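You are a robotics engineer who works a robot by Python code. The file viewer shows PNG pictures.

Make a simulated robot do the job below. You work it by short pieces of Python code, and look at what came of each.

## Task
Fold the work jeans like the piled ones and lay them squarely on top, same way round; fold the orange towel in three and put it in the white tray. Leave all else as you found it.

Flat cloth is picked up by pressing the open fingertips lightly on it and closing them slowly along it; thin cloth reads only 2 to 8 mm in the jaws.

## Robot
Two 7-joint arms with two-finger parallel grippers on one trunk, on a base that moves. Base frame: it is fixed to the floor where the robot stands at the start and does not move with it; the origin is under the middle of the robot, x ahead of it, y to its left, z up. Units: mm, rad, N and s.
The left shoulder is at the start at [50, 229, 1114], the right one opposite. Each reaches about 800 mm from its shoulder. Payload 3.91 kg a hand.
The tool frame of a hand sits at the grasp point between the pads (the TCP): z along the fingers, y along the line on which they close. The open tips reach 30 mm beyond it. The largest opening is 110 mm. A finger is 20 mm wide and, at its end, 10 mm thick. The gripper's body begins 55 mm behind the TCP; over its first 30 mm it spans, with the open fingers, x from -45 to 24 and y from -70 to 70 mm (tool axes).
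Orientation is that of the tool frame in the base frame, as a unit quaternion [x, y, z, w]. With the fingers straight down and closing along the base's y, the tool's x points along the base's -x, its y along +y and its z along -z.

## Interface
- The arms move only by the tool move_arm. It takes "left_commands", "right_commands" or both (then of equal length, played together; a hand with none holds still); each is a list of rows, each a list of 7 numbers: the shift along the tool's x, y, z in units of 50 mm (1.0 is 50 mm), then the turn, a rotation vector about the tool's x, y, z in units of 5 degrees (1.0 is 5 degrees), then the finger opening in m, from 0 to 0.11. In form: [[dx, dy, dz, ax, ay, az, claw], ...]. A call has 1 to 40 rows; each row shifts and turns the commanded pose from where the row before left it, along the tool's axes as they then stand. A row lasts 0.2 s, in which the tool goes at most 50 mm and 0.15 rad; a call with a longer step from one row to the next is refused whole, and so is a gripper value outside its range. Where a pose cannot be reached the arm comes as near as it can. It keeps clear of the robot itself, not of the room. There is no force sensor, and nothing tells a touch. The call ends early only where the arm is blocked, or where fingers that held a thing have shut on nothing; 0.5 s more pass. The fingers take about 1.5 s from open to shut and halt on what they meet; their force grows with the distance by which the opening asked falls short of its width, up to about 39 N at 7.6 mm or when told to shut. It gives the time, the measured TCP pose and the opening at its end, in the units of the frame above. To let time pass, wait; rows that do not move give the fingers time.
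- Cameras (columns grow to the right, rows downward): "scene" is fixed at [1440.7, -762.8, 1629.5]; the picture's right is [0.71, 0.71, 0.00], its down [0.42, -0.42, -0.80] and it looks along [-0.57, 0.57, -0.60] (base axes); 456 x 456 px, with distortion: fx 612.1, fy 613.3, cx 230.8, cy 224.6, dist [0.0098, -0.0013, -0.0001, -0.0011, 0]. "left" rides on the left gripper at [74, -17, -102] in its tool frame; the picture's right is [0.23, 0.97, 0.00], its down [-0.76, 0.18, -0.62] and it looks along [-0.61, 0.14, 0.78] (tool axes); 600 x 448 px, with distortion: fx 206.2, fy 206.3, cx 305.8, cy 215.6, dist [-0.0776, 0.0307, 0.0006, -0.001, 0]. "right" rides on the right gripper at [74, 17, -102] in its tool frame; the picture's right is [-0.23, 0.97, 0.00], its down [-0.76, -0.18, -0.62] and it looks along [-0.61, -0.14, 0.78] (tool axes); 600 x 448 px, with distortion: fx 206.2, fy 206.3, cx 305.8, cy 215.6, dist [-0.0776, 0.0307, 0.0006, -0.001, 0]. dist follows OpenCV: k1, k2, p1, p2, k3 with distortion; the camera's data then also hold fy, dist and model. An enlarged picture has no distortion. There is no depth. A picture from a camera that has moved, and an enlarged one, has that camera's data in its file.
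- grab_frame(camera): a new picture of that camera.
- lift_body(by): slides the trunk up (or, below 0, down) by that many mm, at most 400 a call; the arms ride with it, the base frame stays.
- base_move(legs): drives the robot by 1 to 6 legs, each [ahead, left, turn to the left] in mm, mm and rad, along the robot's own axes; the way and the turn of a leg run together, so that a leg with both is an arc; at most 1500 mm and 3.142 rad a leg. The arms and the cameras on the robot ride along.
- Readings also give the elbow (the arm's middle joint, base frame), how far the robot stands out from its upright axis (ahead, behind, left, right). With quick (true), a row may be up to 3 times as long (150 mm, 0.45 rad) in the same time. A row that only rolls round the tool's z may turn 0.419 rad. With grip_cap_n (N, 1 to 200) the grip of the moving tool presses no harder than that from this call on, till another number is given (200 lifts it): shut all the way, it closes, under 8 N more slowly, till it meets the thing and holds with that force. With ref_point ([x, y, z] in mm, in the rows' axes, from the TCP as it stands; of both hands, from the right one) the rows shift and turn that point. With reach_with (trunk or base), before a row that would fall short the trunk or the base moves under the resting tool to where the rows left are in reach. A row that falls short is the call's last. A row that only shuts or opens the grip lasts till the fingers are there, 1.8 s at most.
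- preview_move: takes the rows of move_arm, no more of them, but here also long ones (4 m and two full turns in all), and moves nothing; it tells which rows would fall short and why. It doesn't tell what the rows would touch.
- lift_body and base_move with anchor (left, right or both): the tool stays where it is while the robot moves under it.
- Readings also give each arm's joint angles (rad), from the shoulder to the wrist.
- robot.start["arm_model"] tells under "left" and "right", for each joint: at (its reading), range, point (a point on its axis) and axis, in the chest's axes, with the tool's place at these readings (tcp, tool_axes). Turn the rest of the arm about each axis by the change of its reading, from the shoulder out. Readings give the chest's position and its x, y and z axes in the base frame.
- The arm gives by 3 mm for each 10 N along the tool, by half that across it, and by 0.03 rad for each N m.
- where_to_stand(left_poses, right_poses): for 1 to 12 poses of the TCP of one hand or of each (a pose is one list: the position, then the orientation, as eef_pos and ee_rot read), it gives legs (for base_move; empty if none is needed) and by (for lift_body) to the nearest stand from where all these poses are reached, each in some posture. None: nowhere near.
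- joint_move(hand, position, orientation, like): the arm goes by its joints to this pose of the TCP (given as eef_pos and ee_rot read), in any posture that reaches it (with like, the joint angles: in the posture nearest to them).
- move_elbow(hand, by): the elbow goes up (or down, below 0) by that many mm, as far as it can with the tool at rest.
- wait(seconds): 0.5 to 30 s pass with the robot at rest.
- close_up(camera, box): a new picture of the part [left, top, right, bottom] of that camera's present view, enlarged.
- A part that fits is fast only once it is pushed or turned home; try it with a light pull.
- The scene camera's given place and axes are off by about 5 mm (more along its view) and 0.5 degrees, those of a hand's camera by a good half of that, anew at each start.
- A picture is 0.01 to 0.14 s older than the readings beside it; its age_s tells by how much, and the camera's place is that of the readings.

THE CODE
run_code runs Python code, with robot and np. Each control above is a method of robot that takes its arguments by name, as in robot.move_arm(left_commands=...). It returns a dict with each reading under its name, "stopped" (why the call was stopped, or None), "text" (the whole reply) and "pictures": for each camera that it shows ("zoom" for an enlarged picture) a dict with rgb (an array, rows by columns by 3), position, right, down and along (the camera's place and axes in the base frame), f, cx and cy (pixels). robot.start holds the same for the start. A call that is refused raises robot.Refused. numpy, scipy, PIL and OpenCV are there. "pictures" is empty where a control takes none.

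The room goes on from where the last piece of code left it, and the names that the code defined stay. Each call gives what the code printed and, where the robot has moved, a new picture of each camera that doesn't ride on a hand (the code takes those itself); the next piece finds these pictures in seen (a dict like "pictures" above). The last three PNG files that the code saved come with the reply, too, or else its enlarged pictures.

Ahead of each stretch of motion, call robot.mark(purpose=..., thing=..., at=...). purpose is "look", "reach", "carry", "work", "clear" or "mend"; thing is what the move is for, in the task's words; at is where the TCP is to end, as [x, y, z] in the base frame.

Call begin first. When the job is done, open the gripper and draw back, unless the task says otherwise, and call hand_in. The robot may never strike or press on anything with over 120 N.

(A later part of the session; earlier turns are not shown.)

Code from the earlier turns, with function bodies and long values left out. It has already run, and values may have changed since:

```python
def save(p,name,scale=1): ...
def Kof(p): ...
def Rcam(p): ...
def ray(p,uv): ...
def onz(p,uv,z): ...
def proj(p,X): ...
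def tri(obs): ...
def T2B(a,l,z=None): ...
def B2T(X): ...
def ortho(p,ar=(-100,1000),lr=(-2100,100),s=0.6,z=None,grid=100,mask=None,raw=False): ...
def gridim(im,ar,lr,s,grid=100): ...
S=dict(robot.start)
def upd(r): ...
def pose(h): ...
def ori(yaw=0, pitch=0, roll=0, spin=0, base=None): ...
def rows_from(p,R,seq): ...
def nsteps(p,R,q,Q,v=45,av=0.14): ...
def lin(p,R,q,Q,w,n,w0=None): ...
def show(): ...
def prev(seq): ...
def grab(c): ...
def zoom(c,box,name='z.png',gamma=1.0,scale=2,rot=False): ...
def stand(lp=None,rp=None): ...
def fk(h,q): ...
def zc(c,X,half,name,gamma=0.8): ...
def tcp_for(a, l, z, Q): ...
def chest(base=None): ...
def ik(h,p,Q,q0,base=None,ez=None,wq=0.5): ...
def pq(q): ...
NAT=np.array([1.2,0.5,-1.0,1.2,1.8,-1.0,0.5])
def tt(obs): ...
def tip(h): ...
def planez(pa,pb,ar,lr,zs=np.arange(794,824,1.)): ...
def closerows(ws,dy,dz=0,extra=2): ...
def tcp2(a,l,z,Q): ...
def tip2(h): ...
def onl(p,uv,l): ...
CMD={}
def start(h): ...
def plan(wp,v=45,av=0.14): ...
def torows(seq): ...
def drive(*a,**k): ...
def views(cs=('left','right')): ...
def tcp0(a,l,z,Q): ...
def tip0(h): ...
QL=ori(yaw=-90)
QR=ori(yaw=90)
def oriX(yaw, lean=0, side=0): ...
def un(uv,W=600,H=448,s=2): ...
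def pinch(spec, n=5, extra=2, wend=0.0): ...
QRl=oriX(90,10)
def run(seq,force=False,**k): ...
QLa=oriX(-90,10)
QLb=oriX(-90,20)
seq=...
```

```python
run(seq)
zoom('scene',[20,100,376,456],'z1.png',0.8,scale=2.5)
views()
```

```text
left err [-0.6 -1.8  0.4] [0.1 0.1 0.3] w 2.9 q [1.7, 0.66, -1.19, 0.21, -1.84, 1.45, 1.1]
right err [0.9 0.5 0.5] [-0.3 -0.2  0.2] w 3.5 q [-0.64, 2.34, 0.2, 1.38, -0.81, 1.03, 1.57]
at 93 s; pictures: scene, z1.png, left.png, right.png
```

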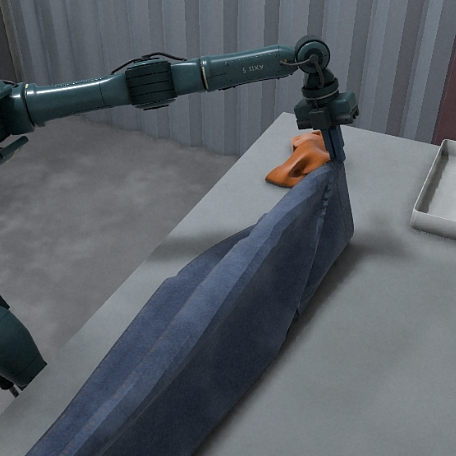

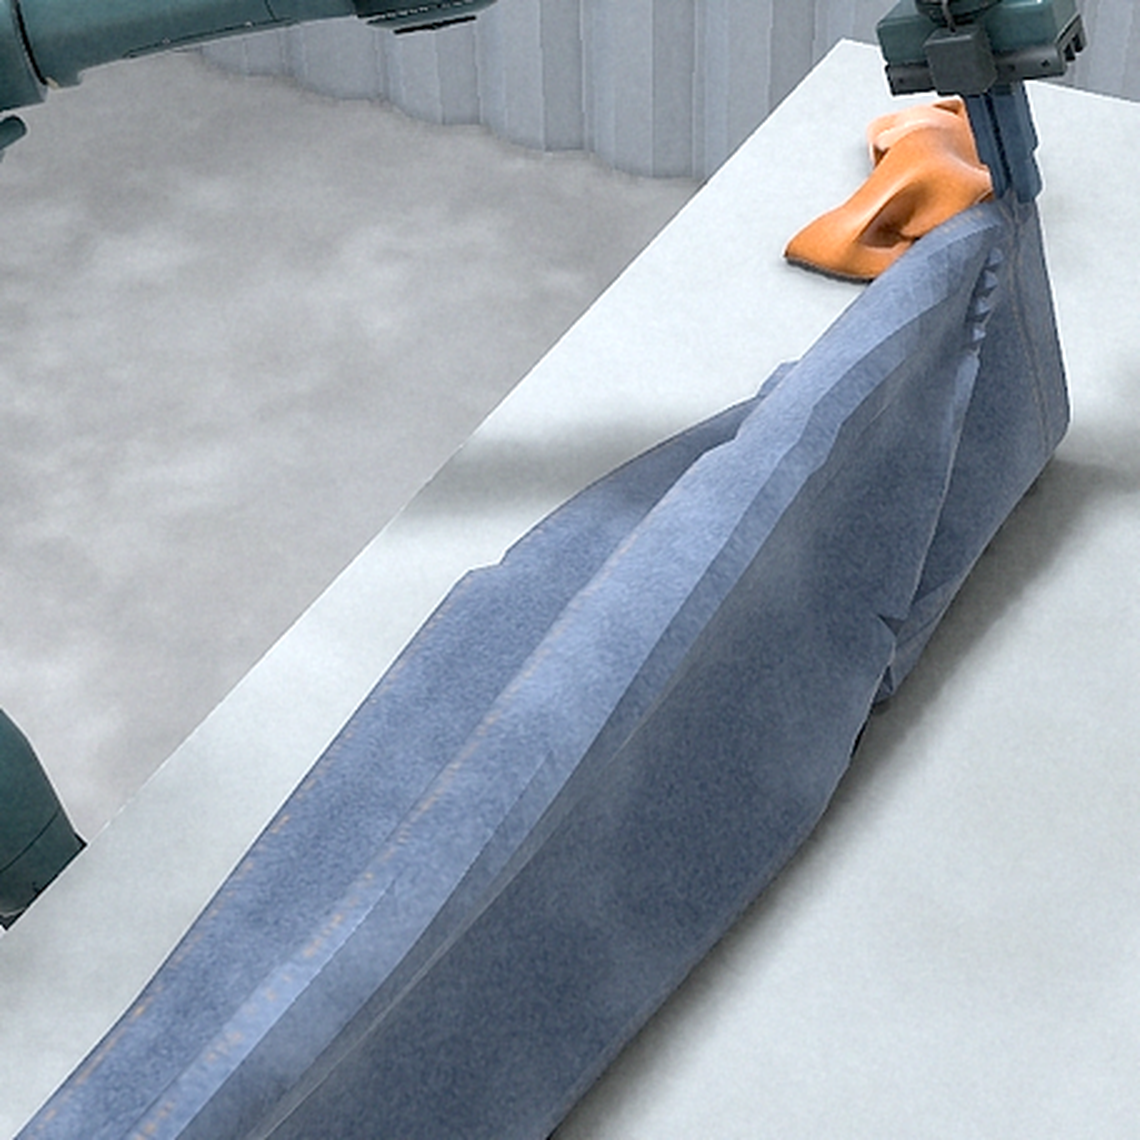

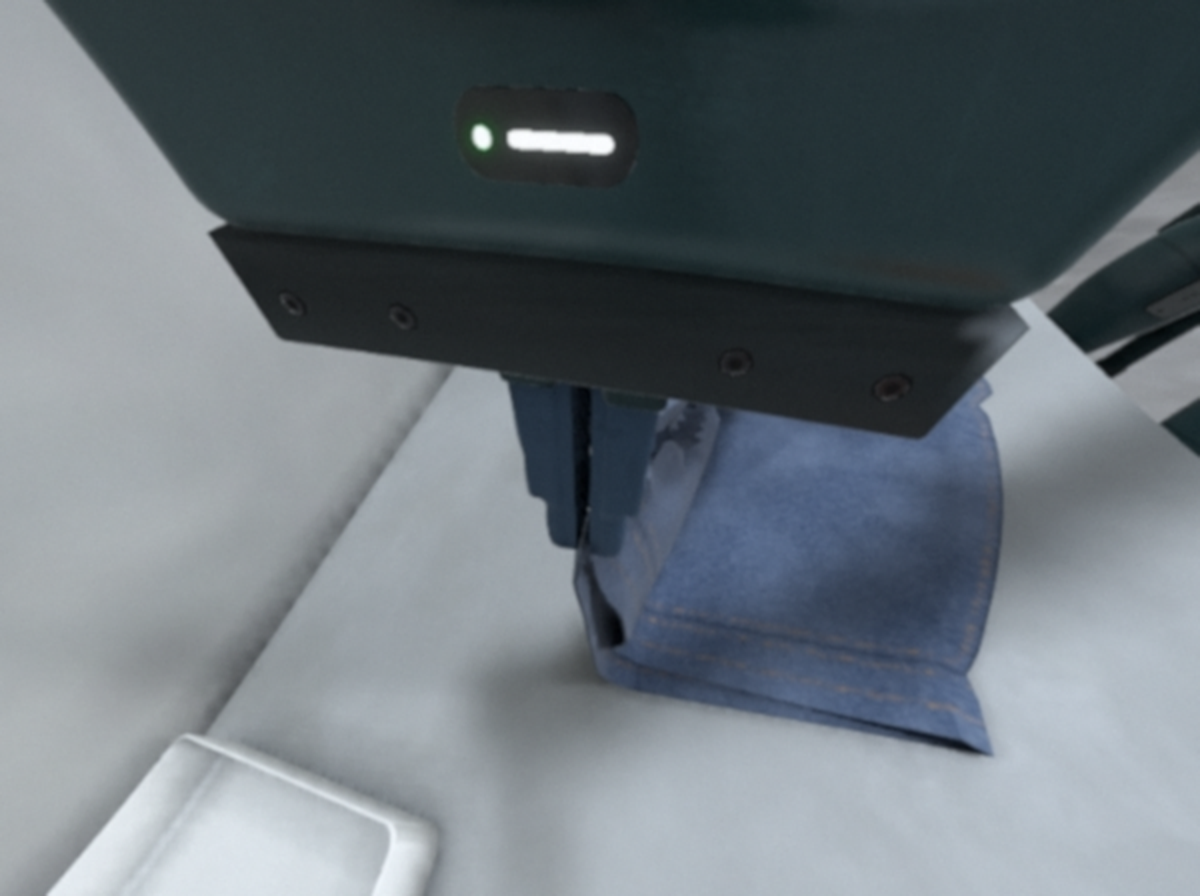

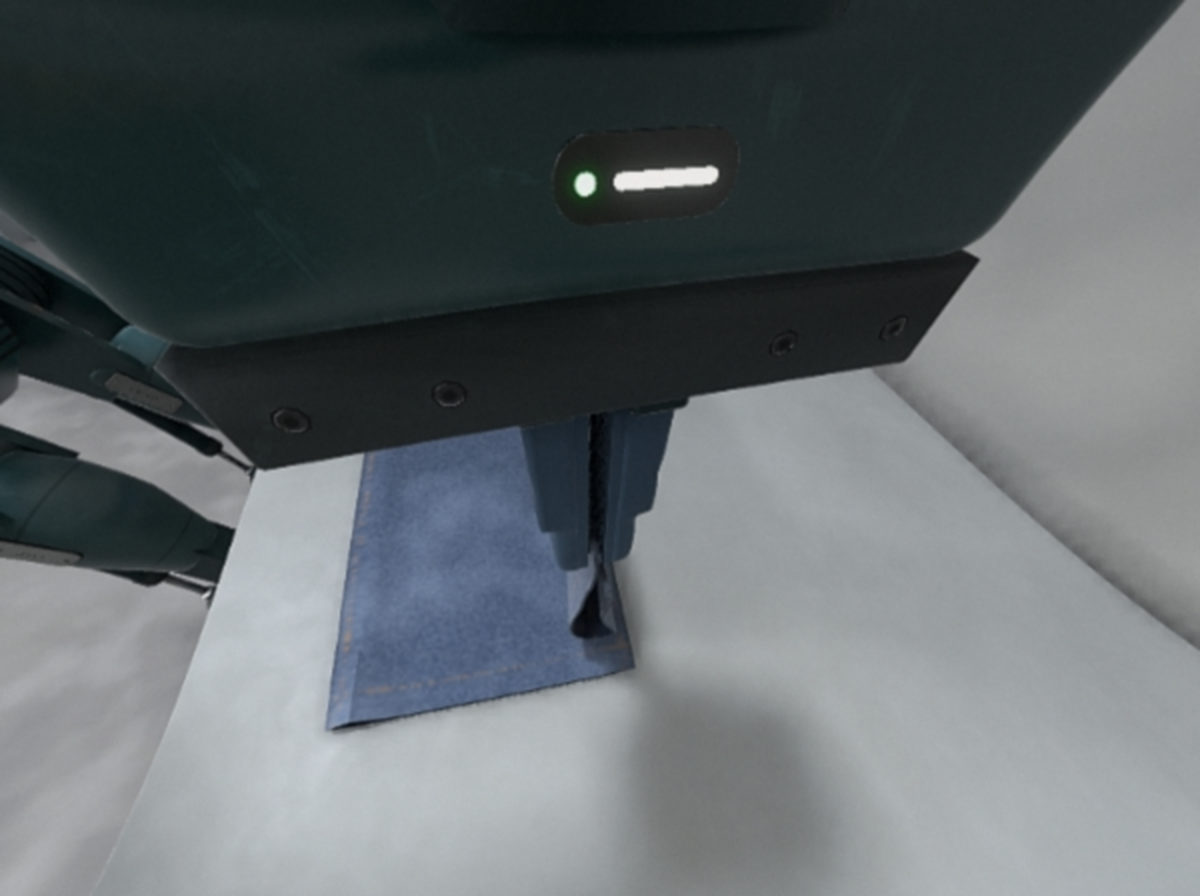

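```python
QL3=oriX(-90,30);QR3=oriX(90,30);QRb=oriX(90,20)
seq=plan({'left':[(tcp0(322,-522,993,QLb),QLb,0),(tcp0(248,-521,948,QLb),QLb,0),(tcp0(200,-521,885,QL3),QL3,0),(tcp0(183,-521,822,QL3),QL3,0,18)],
'right':[(tcp0(250,-1550,968,QRl),QRl,0),(tcp0(175,-1551,928,QRb),QRb,0),(tcp0(128,-1551,873,QR3),QR3,0),(tcp0(110,-1551,818,QR3),QR3,0,18)]},v=28)
run(seq)
zoom('scene',[20,100,376,456],'z1.png',0.8,scale=2.5)
views()
```

```text
left err [-0.5 -0.9  2.2] [-0.3  0.1  0.2] w 2.9 q [0.99, 1.48, -1.26, 1.48, -1.59, 0.77, 1.55]
right err [1.3 0.3 0.6] [ 0.  -0.2 -0.4] w 3.5 q [-0.65, 2.44, -0.48, 1.98, -1.13, -0.23, 1.89]
at 97 s; pictures: scene, z1.png, left.png, right.png
```

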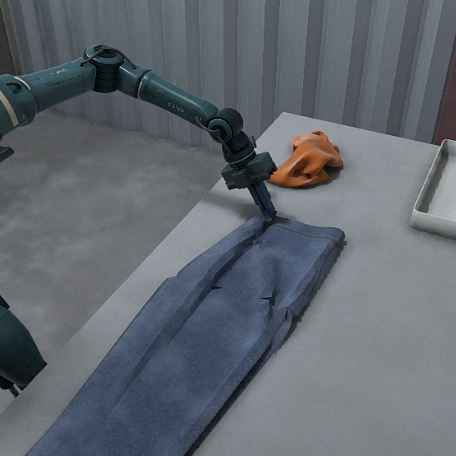

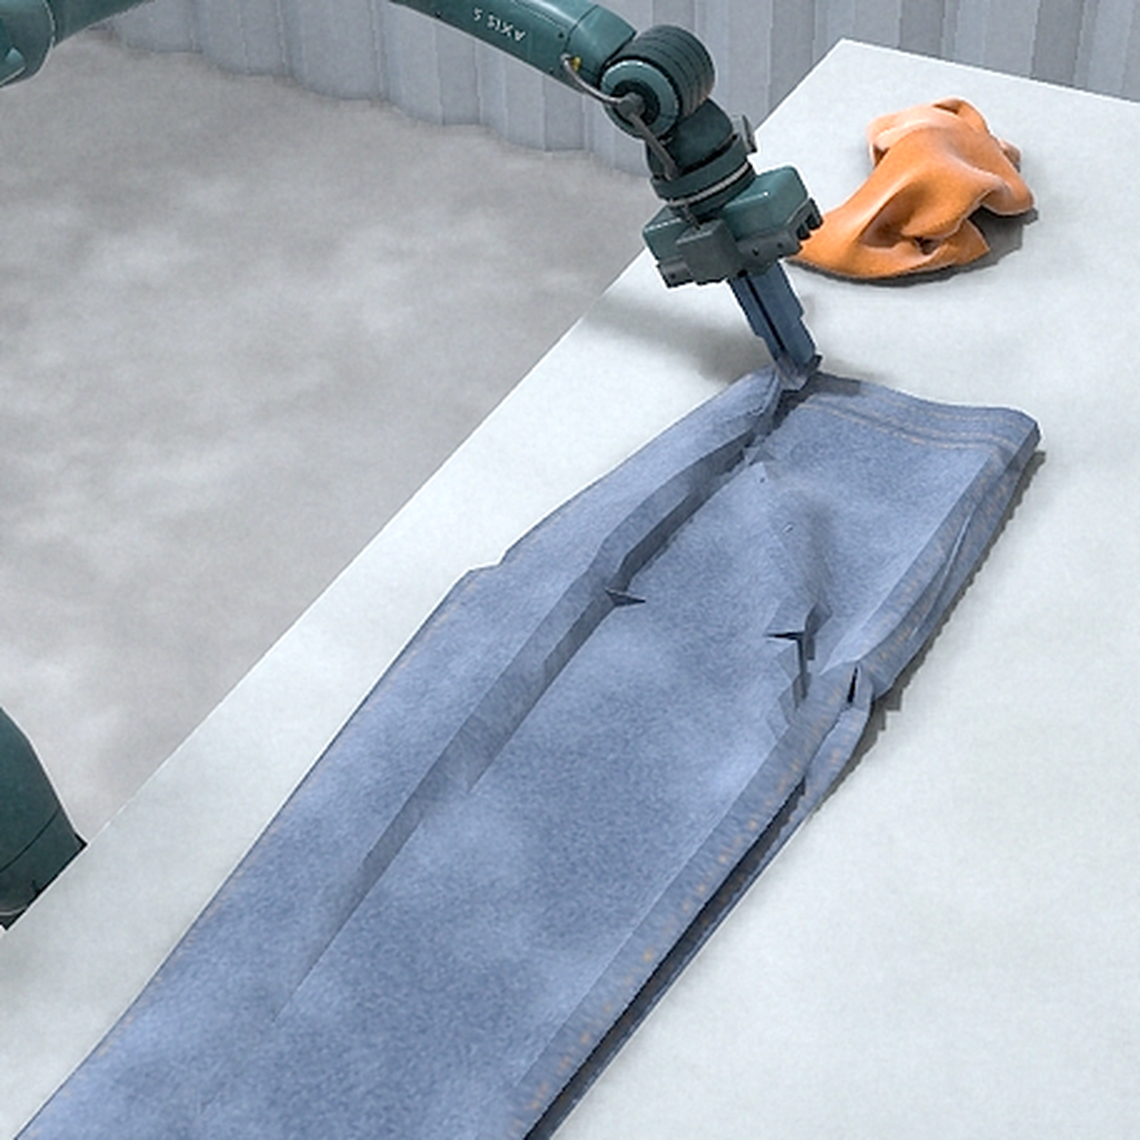

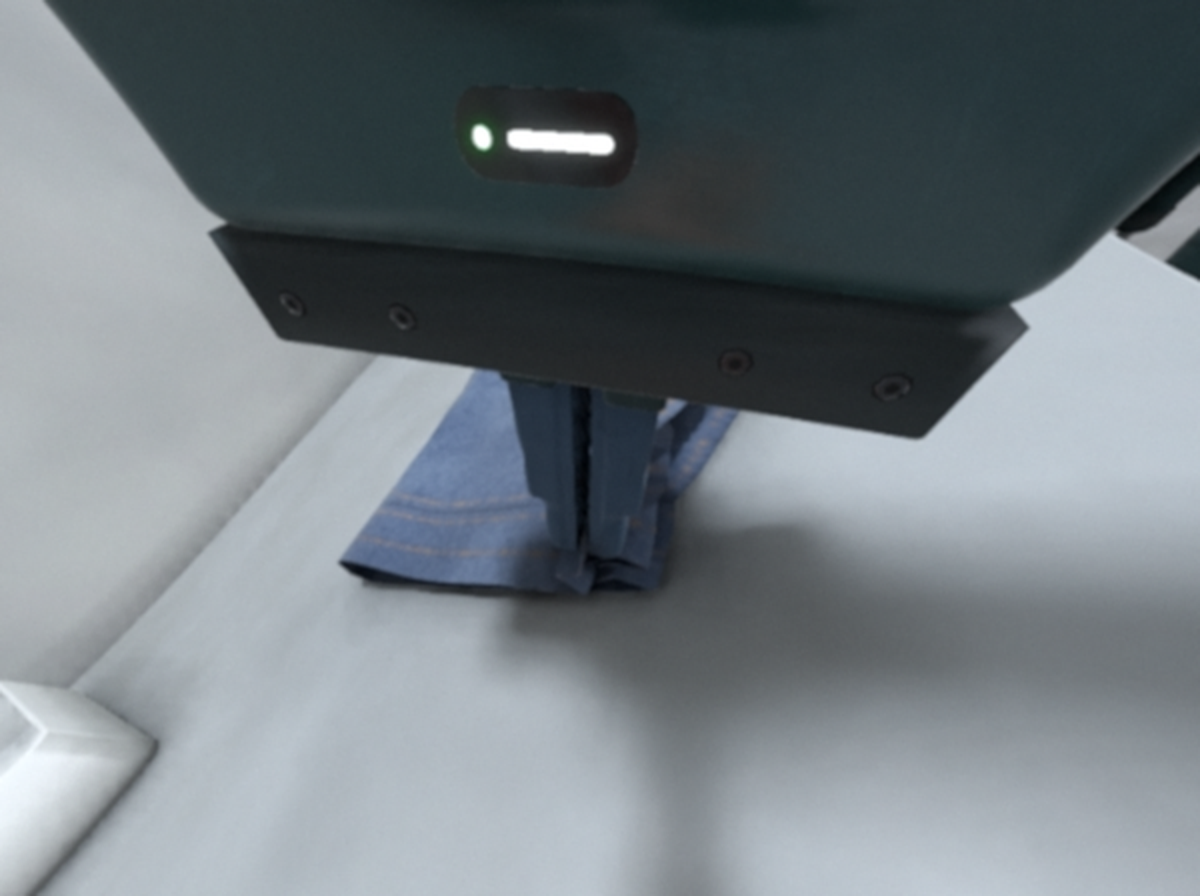

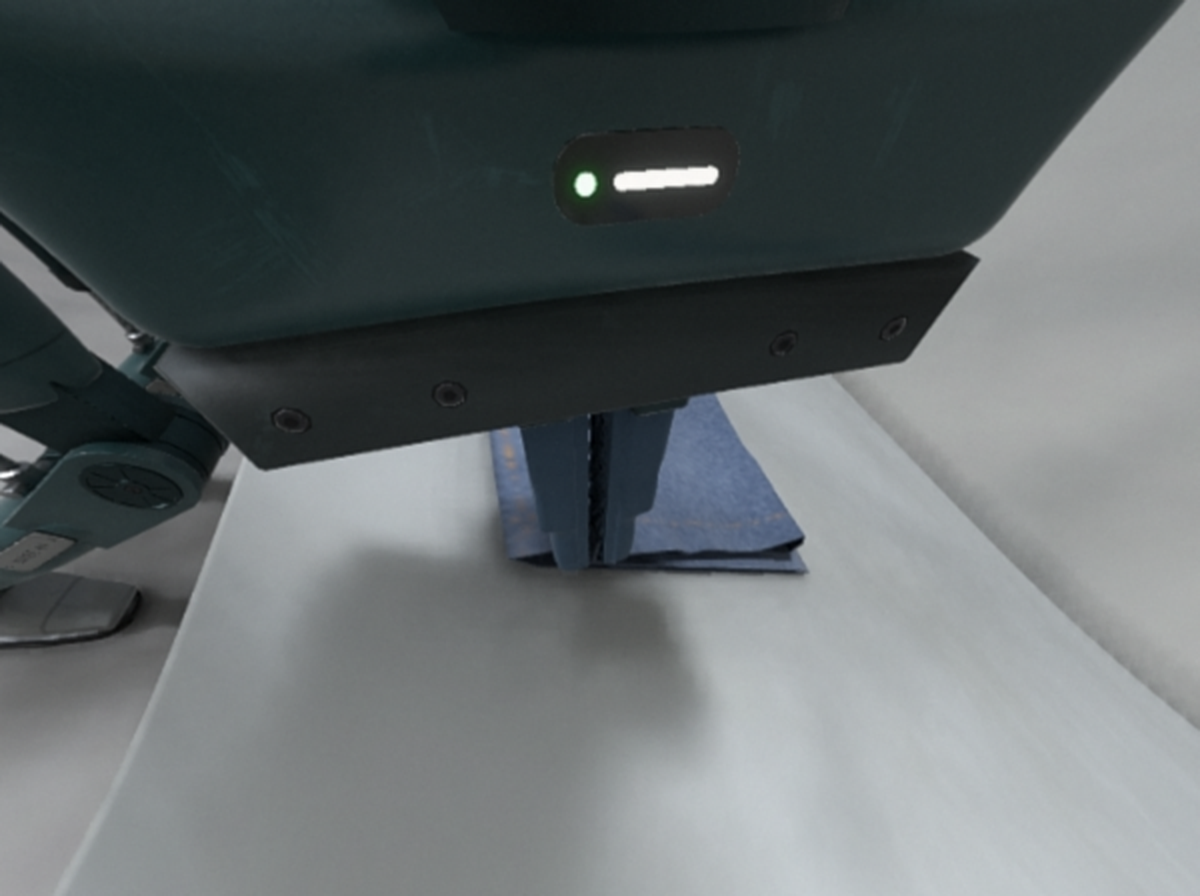

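```python
robot.mark(purpose='clear',thing='work jeans',at=tcp0(170,-1580,940,QR).tolist())
seq=plan({'left':[(tcp0(172,-521,824,QL3),QL3,0.028,3),(tcp0(158,-515,860,QL3),QL3,0.03,25),(tcp0(200,-540,960,QLa),QLa,0.06)],
'right':[(tcp0(100,-1551,821,QR3),QR3,0.028,3),(tcp0(86,-1556,860,QR3),QR3,0.03,25),(tcp0(170,-1570,960,QR),QR,0.06)]},v=45)
run(seq)
ortho(grab('scene'),ar=(0,450),lr=(-1250,-400),s=1.5,z=806).save('o0.png')
ZL=zoom('left',[150,0,480,246],'z2.png',0.8,rot=True)
ZR=zoom('right',[150,0,480,246],'z1.png',0.8,rot=True)
```

```text
left err [-0.9 -0.5  1.6] [-0.1  0.1 -0.1] w 60.0 q [1.37, 1.19, -1.05, 1.2, -1.76, 1.68, 1.54]
right err [ 0.4 -0.3  0.2] [-0.2  0.1  0.1] w 59.4 q [-0.63, 2.38, 0.07, 1.33, -0.71, 1.17, 1.46]
at 99 s; pictures: scene, o0.png, z2.png, z1.png
```

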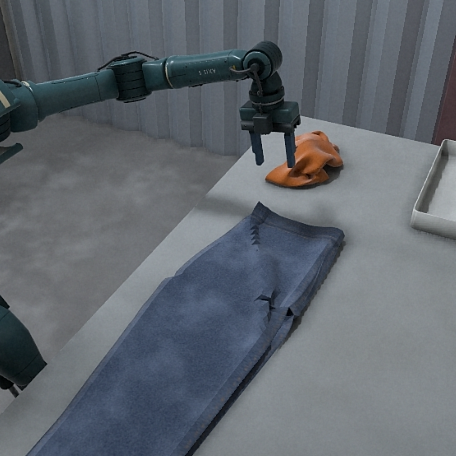

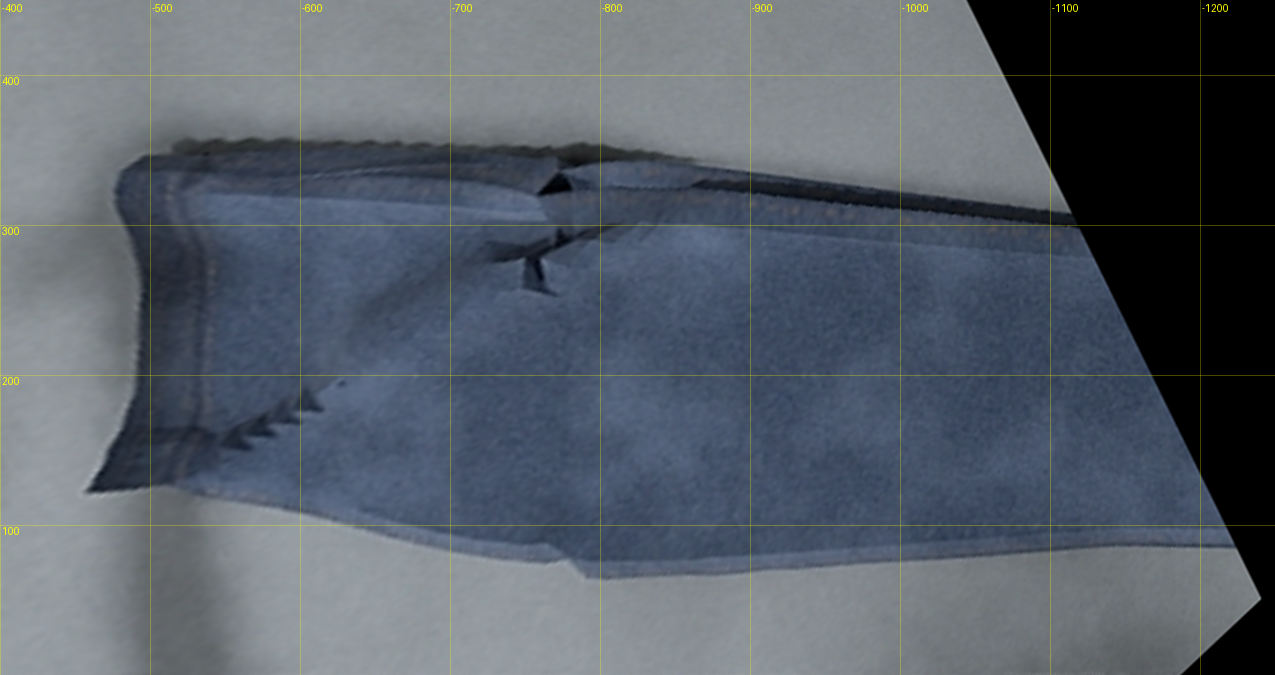

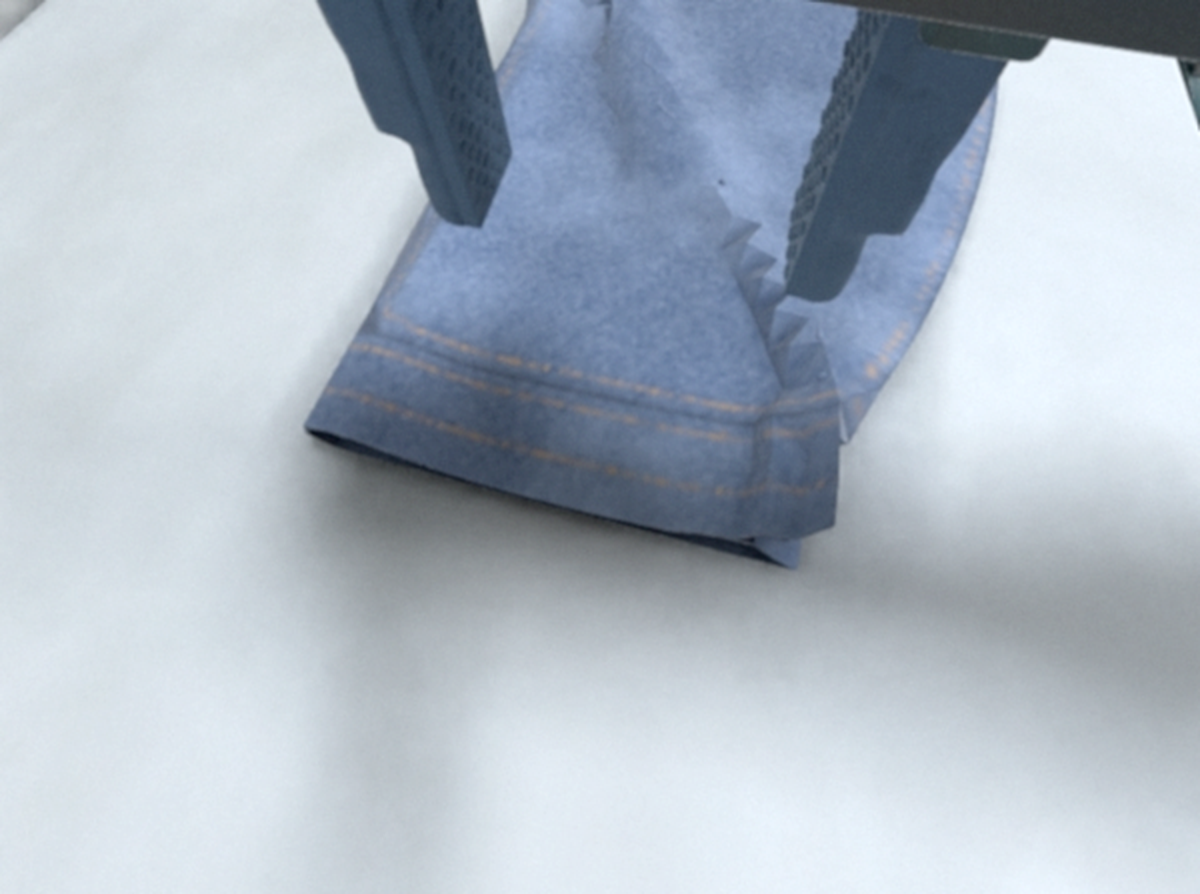

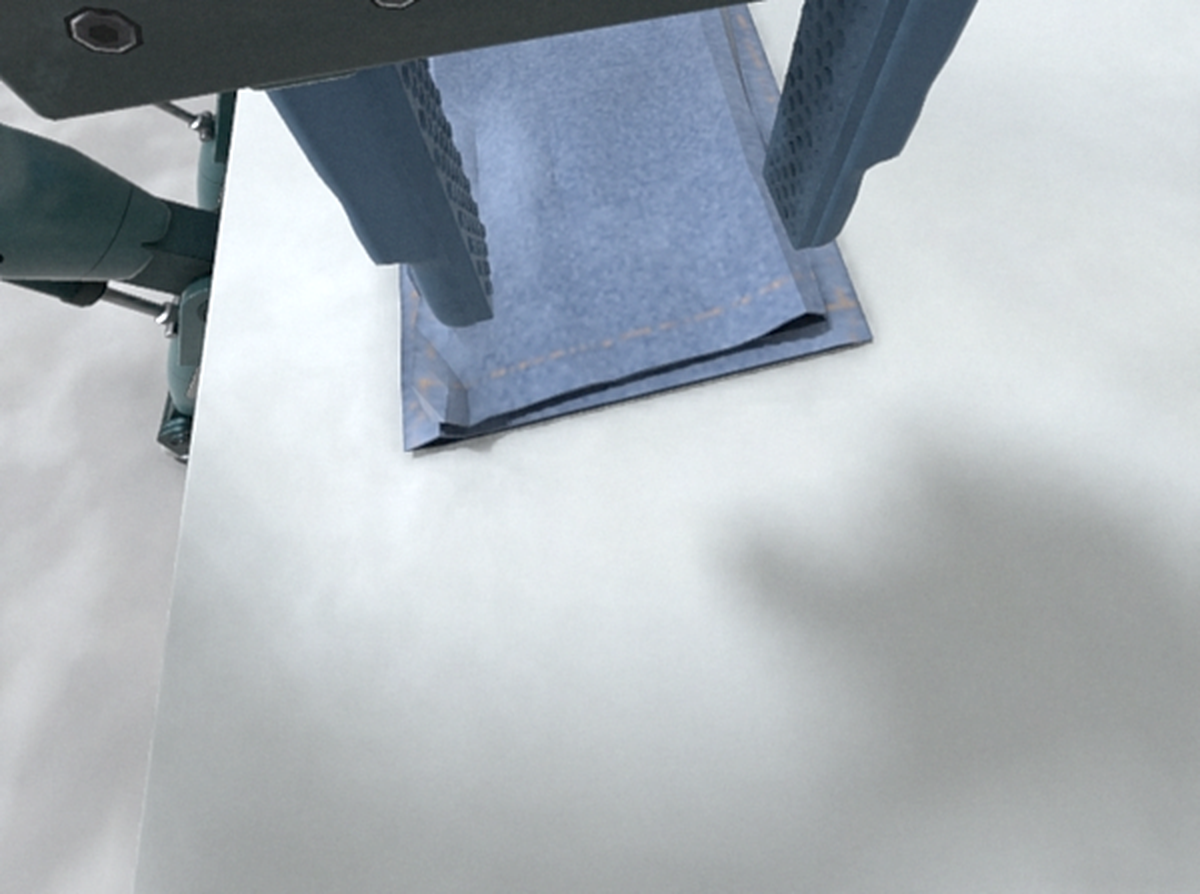

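```python
ortho(ZR,ar=(30,380),lr=(-1620,-1320),s=3,z=806,grid=50).save('o2.png')
ortho(ZL,ar=(30,400),lr=(-750,-450),s=3,z=808,grid=50).save('o1.png')
def chain(h,pts,q0,base,ez=None):
    q=q0
    for (a,l,z,Q) in pts:
        q,e,el=ik(h,tcp0(a,l,z,Q),Q,q,base,ez);print(h,(a,l,z),pq(q),round(e,1),el)
    print()
B=(-235,-965,0,1114)
chain('right',[(185,-1560,900,oriX(0,0,10)),(185,-1545,800,oriX(0,0,10)),(188,-1450,960,oriX(0,0,5)),(192,-1240,1040,oriX(0,10,-15)),(197,-1030,960,oriX(0,0,-30)),(200,-935,825,oriX(0,0,-40))],NAT,B)
chain('left',[(262,-500,900,oriX(-180,0,-10)),(262,-520,800,oriX(-180,0,-10)),(260,-640,980,oriX(-180,0,-5)),(255,-870,1060,oriX(-180,10,15)),(250,-1100,980,oriX(-180,0,30)),(250,-1215,840,oriX(-180,0,40))],np.array(S['left_joint angles']),B)
chain('left',[(262,-500,900,oriX(0,0,-10)),(262,-520,800,oriX(0,0,-10)),(260,-640,980,oriX(0,0,-5)),(255,-870,1060,oriX(0,10,15)),(250,-1100,980,oriX(0,0,30)),(250,-1215,840,oriX(0,0,40))],NAT,B)
```

```text
right (185, -1560, 900) [1.24, 1.33, -1.1, 1.05, 1.6, -1.71, -0.28] 0.0 [  -94.7 -1490.4  1092.7]
right (185, -1545, 800) [1.03, 1.3, -1.17, 1.07, 1.68, -1.45, -0.28] 0.0 [  -95.3 -1488.   1069.2]
right (188, -1450, 960) [1.3, 1.35, -1.04, 1.53, 1.59, -1.82, 0.17] 0.0 [ -101.5 -1492.9  1101.6]
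right (192, -1240, 1040) [1.78, 0.94, -1.36, 1.99, 1.55, -2.0, 0.98] 0.0 [    9.5 -1431.9  1159.4]
right (197, -1030, 960) [1.77, 0.11, -1.69, 1.51, 1.67, -2.0, 1.36] 0.0 [  119.7 -1209.7  1172.5]
right (200, -935, 825) [1.48, -0.38, -1.93, 0.89, 1.5, -1.93, 1.26] 0.0 [   93.7 -1060.8  1081.2]

left (262, -500, 900) [1.26, 1.11, -1.08, 1.21, -1.6, 1.71, 0.08] 0.0 [ -35.9 -466.1 1075.9]
left (262, -520, 800) [1.07, 1.07, -1.12, 1.22, -1.61, 1.48, 0.08] 0.0 [ -37.4 -471.9 1043.7]
left (260, -640, 980) [1.42, 0.95, -1.08, 1.53, -1.6, 1.89, 0.56] 0.0 [   8.2 -493.5 1094.9]
left (255, -870, 1060) [1.82, 0.32, -1.41, 1.51, -1.61, 2.0, 1.13] 0.0 [ 105.5 -657.8 1191.2]
left (250, -1100, 980) [1.73, -0.39, -1.57, 0.81, -1.64, 1.93, 1.13] 55.0 [  90.2 -872.7 1159.3]
left (250, -1215, 840) [1.4, -0.39, -1.57, 0.94, -1.96, 1.66, 1.26] 158.1 [  90.  -872.7 1067.4]

left (262, -500, 900) [1.31, 1.12, -1.16, 1.21, 1.58, -1.68, 0.08] 0.0 [ -36.8 -464.8 1082.9]
left (262, -520, 800) [1.13, 1.09, -1.21, 1.22, 1.57, -1.45, 0.08] 0.0 [ -36.5 -470.5 1051.1]
left (260, -640, 980) [1.48, 0.97, -1.16, 1.53, 1.58, -1.85, 0.57] 0.0 [   6.  -491.2 1103.9]
left (255, -870, 1060) [1.82, 0.32, -1.41, 1.51, 1.53, -2.0, 1.13] 0.0 [ 105.6 -657.9 1191.1]
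left (250, -1100, 980) [1.73, -0.39, -1.57, 0.81, 1.5, -1.93, 1.13] 55.0 [  90.2 -872.7 1159.3]
left (250, -1215, 840) [1.4, -0.39, -1.57, 0.94, 1.18, -1.66, 1.26] 158.2 [  90.  -872.7 1067.4]
at 99 s; pictures: o2.png, o1.png
```

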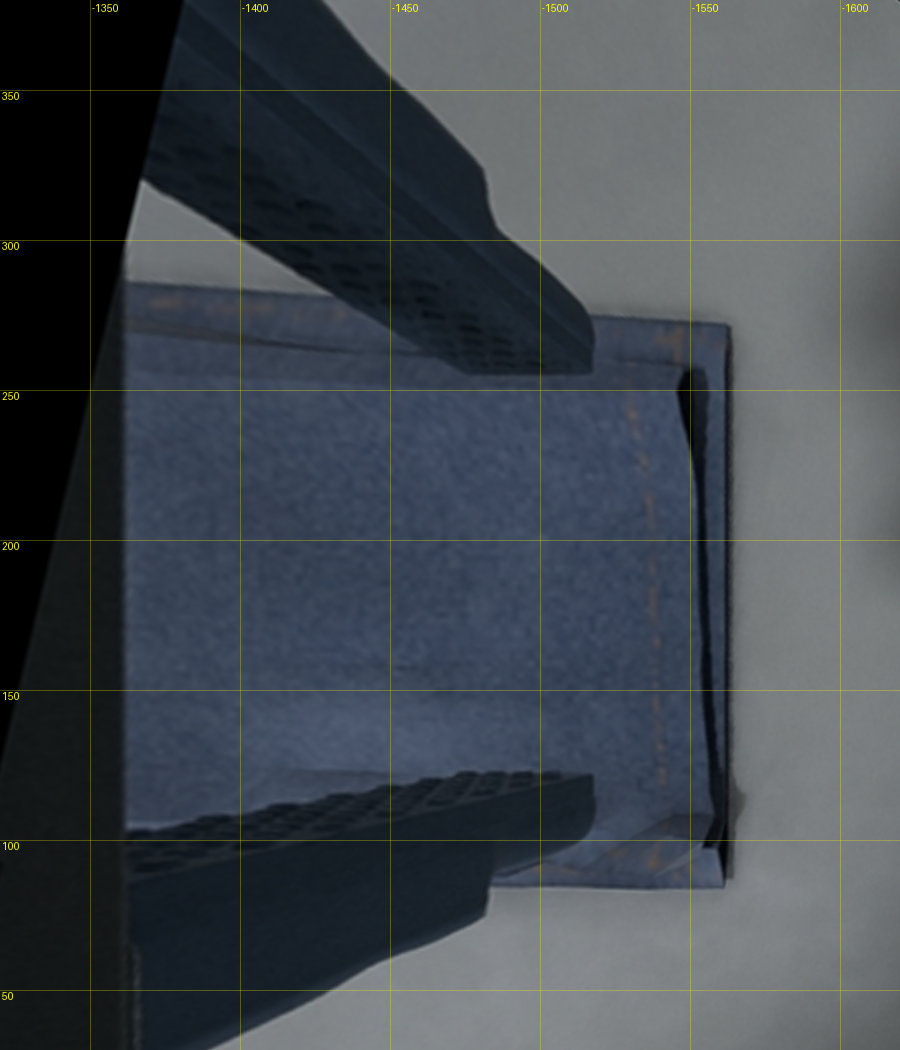

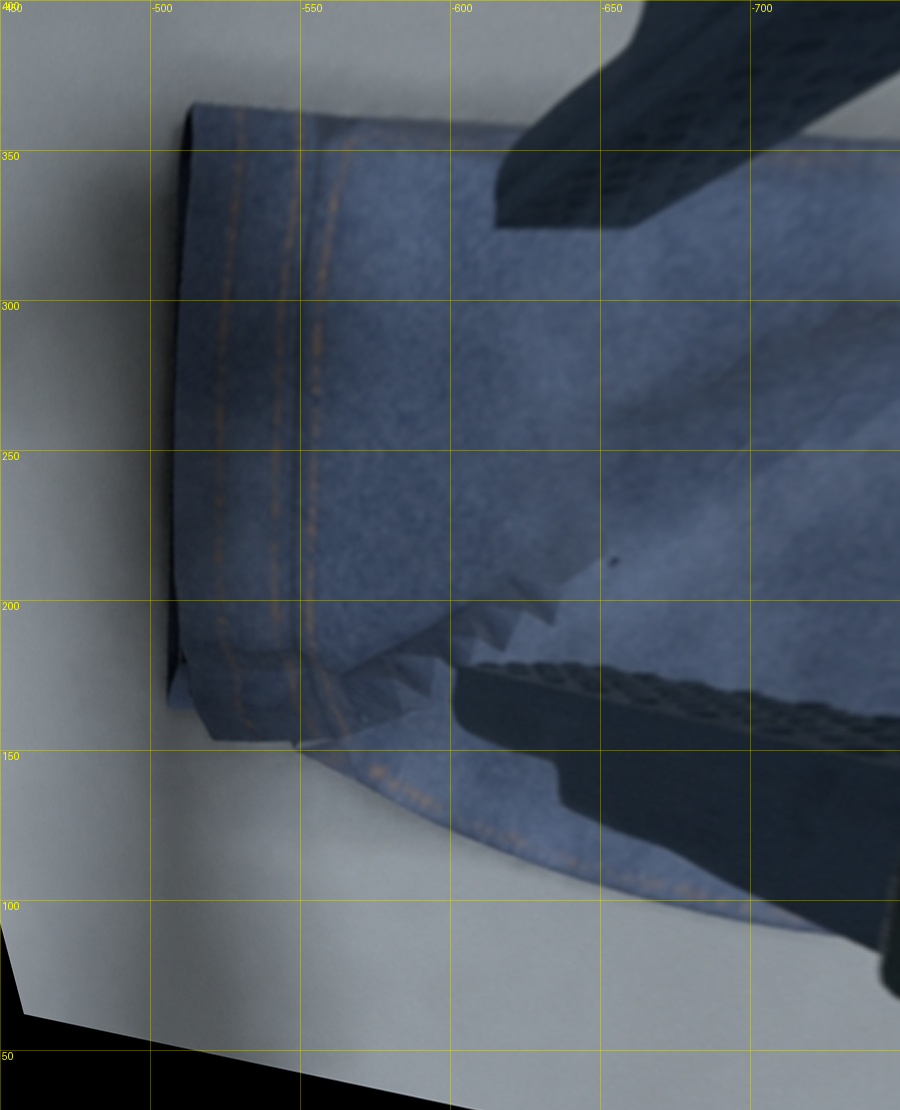

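```python
QH=oriX(0,0,8)
robot.mark(purpose='reach',thing='work jeans, both hems',at=tcp0(178,-1543,802,QH).tolist())
drive(-232,-940);show()
p=tcp0(178,-1548,890,QH)
q,e,el=ik('right',p,QH,np.array([1.24,1.33,-1.1,1.05,1.6,-1.71,-0.28]));print(pq(q),e,el)
c,Rc=chest();q0=np.array(S['right_joint angles'])
for t in np.linspace(0,1,9):
    pp,R,pts,_=fk('right',q0+(q-q0)*t);print(B2T(Rc@pp+c),B2T(Rc@pts[3]+c))
```

```text
left T [ 274.  -399.4  990.6] w 60.0 zaxis [0.18, -0.0, -0.98] q [1.367, 1.185, -1.047, 1.201, -1.763, 1.674, 1.536] elbow [ -47.9 -428.4 1098. ]
right T [  245.5 -1429.5   990.4] w 59.4 zaxis [-0.0, -0.0, -1.0] q [-0.625, 2.375, 0.066, 1.339, -0.716, 1.164, 1.459] elbow [  -31.6 -1381.8  1286. ]
base T [-231.9 -939.9 1115.4] head 0.2 out [550.0, 300.0, 640.0, 590.0] t 101.4 stopped None
[1.21, 1.37, -1.12, 1.07, 1.6, -1.66, -0.3] 0.00018741683716809186 [ -101.  -1467.3  1095.1]
[  245.3 -1429.3   990.1] [  -31.6 -1381.3  1285.5]
[  292.2 -1476.5  1056.9] [  -86.  -1409.7  1286. ]
[  303.9 -1561.4  1134.8] [ -133.3 -1433.6  1268.8]
[  267.6 -1666.9  1178.2] [ -167.8 -1452.6  1237.9]
[  205.3 -1755.7  1155.4] [ -185.8 -1466.4  1199.2]
[  155.2 -1791.   1074.7] [ -186.  -1474.8  1159.4]
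[  141.  -1756.8   979.3] [ -169.3 -1477.7  1125.2]
[  157.  -1665.9   918.8] [ -139.2 -1475.1  1102.4]
[  178.  -1552.1   919.7] [ -101.  -1467.3  1095.1]
at 101 s; pictures: scene
```

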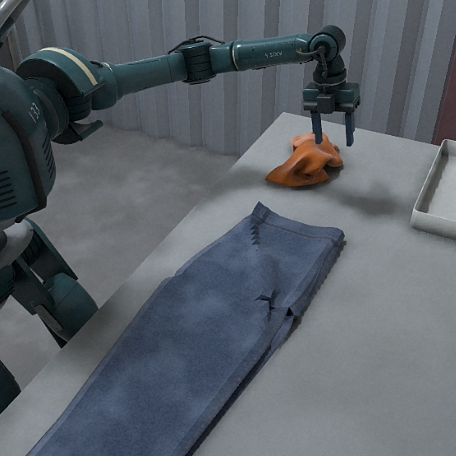

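```python
QH=oriX(180,0,8)
p=tcp0(178,-1548,880,QH)
q,e,el=ik('right',p,QH,np.array([1.24,1.33,-1.1,1.05,-1.55,1.71,-0.28]));print(pq(q),e,el)
zs=[]
for t in np.linspace(0,1,9):
    pp,R,pts,_=fk('right',q0+(q-q0)*t);print(B2T(Rc@pp+c),B2T(Rc@pts[3]+c));zs.append((Rc@pp+c)[2])
def jm(h,p,Q,q):
    CMD.pop(h,None);r=upd(robot.joint_move(hand=h,position=np.array(p).tolist(),orientation=Q.as_quat().tolist(),like=np.array(q).tolist()))
    if r['stopped']: print(r['text'])
if min(zs)>870:
    jm('right',p,QH,q);show()
    ZRa=zoom('right',[130,0,470,254],'z1.png',0.8)
    ortho(ZRa,ar=(50,320),lr=(-1650,-1400),s=3.5,z=804,grid=50).save('o2.png')
```

```text
[1.18, 1.37, -1.12, 1.07, -1.54, 1.64, -0.31] 0.00026032467646663795 [ -101.2 -1467.2  1093.1]
[  245.3 -1429.3   990.1] [  -31.6 -1381.3  1285.5]
[  202.9 -1508.4  1025.9] [  -85.5 -1409.7  1285.7]
[  153.5 -1566.7  1033.8] [ -132.4 -1433.6  1268.4]
[  111.3 -1603.   1017.1] [ -166.8 -1452.6  1237.7]
[   86.2 -1618.5   984.6] [ -184.9 -1466.4  1199.1]
[   82.9 -1616.3   947.8] [ -185.3 -1474.8  1159.2]
[  100.6 -1601.    917.8] [ -169.  -1477.7  1124.7]
[  134.5 -1578.    903.3] [ -139.2 -1475.1  1101.3]
[  178.  -1552.1   909.7] [ -101.2 -1467.2  1093.1]
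left T [ 274.1 -399.2  990.7] w 60.0 zaxis [0.18, -0.0, -0.98] q [1.367, 1.185, -1.047, 1.201, -1.763, 1.674, 1.536] elbow [ -47.9 -428.4 1098. ]
right T [  177.8 -1552.3   909.6] w 59.4 zaxis [0.0, 0.14, -0.99] q [1.126, 1.361, -1.044, 1.07, -1.559, 1.648, -0.305] elbow [ -101.8 -1467.   1089. ]
base T [-231.8 -939.6 1115.3] head 0.2 out [550.0, 300.0, 640.0, 680.0] t 106.0 stopped None
at 106 s; pictures: scene, z1.png, o2.png
```

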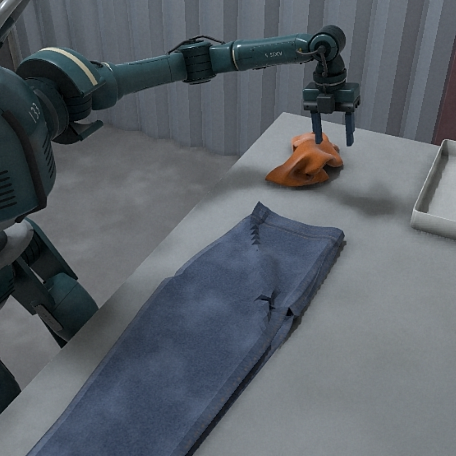

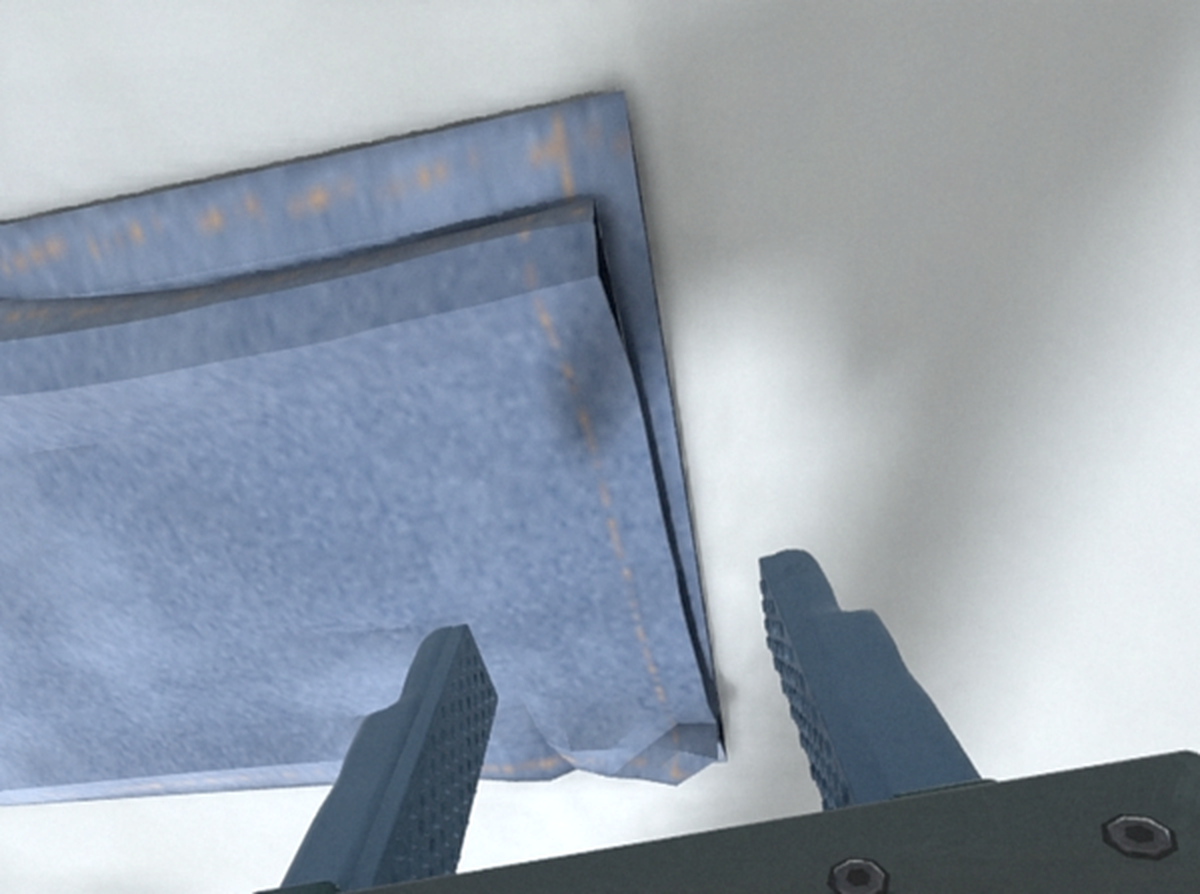

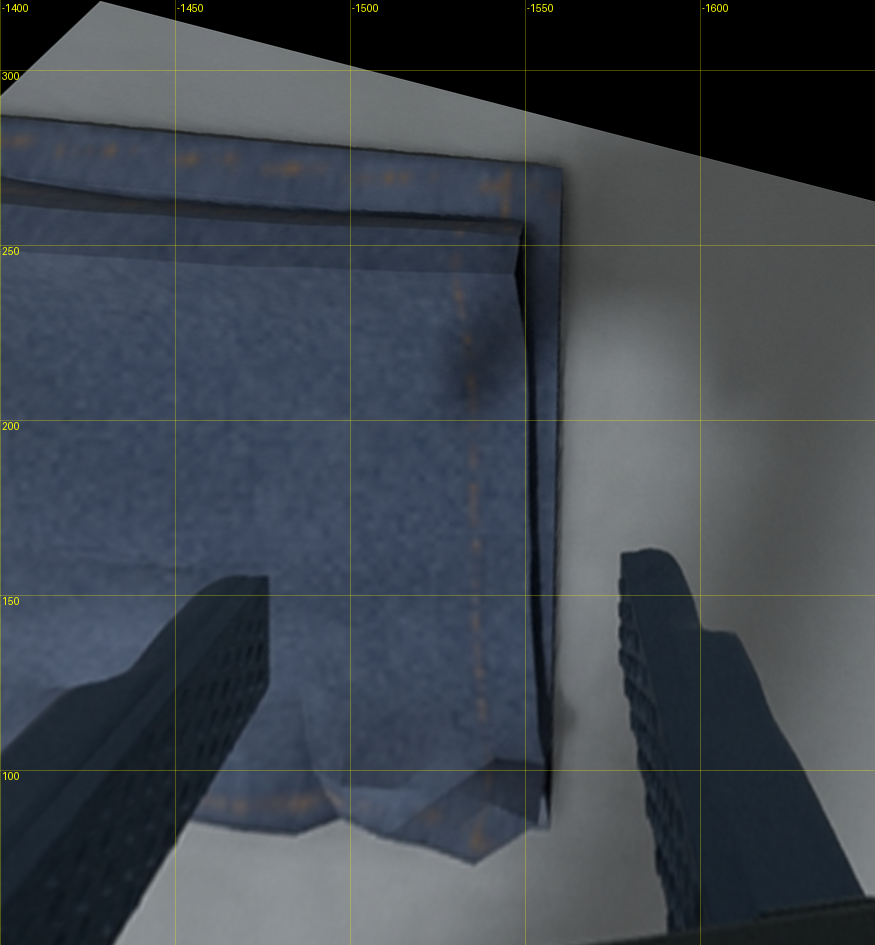

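```python
run(plan({'right':[(tcp0(178,-1540,830,QH),QH,0.059,30),(tcp0(178,-1540,800,QH),QH,0.059,12)]}))
zoom('right',[190,70,410,234],'z1.png',0.8)
```

```text
right err [-0.2  0.4  4.8] [-0.5  0.1 -0.2] w 59.2 q [0.96, 1.33, -1.09, 1.06, -1.51, 1.45, -0.32]
at 108 s; pictures: scene, z1.png
```

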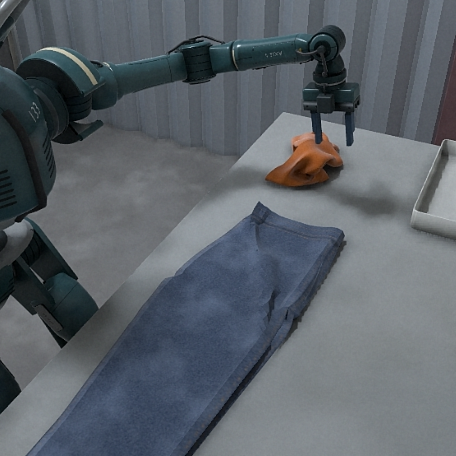

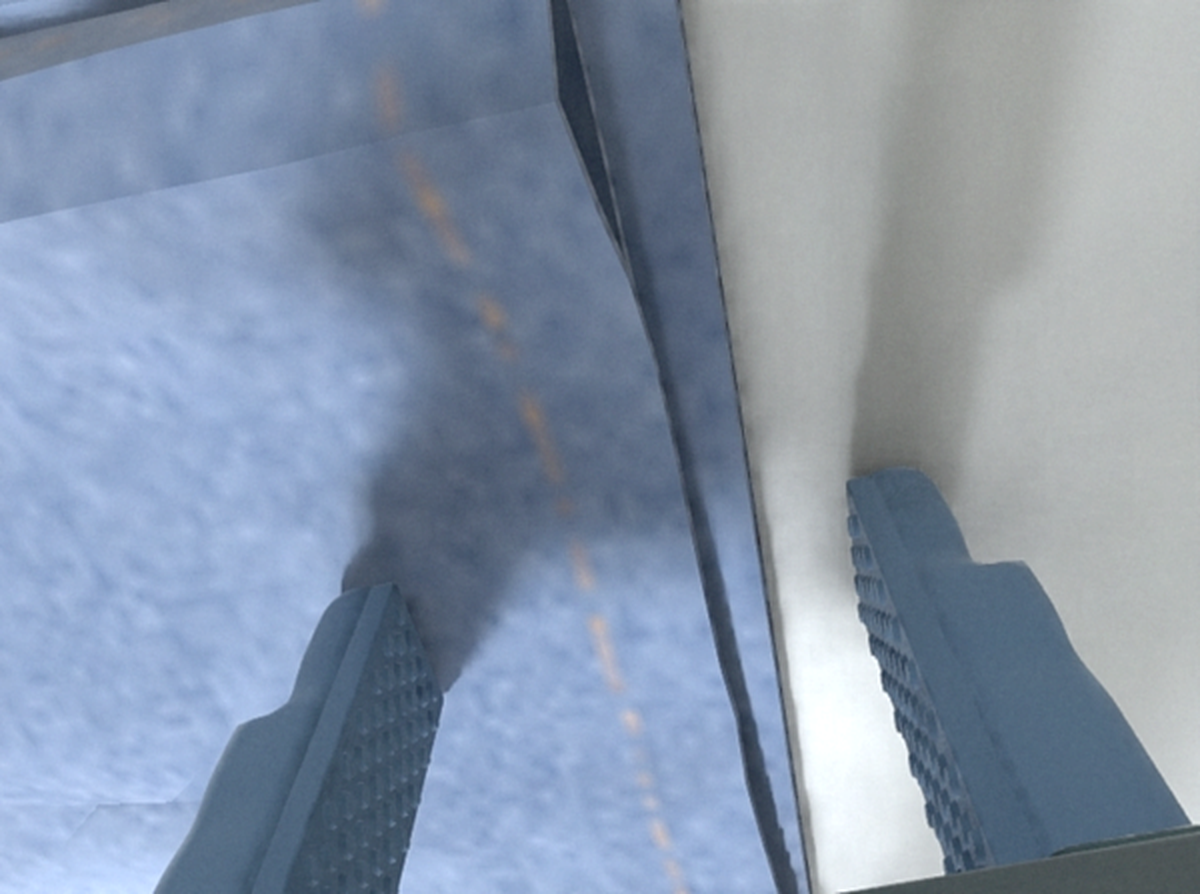

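```python
robot.mark(purpose='work',thing='work jeans, fold the hem third over',at=tcp0(200,-935,830,QH).tolist())
pinch({'right':((0,24,0),0.059)},n=7)
zoom('right',[190,70,410,234],'z1.png',0.8)
```

```text
right err [-0.8 -1.1  6.3] [-0.1  0.2 -0.1] w 4.9 q [0.94, 1.36, -1.09, 1.18, -1.49, 1.43, -0.23]
at 109 s; pictures: scene, z1.png
```

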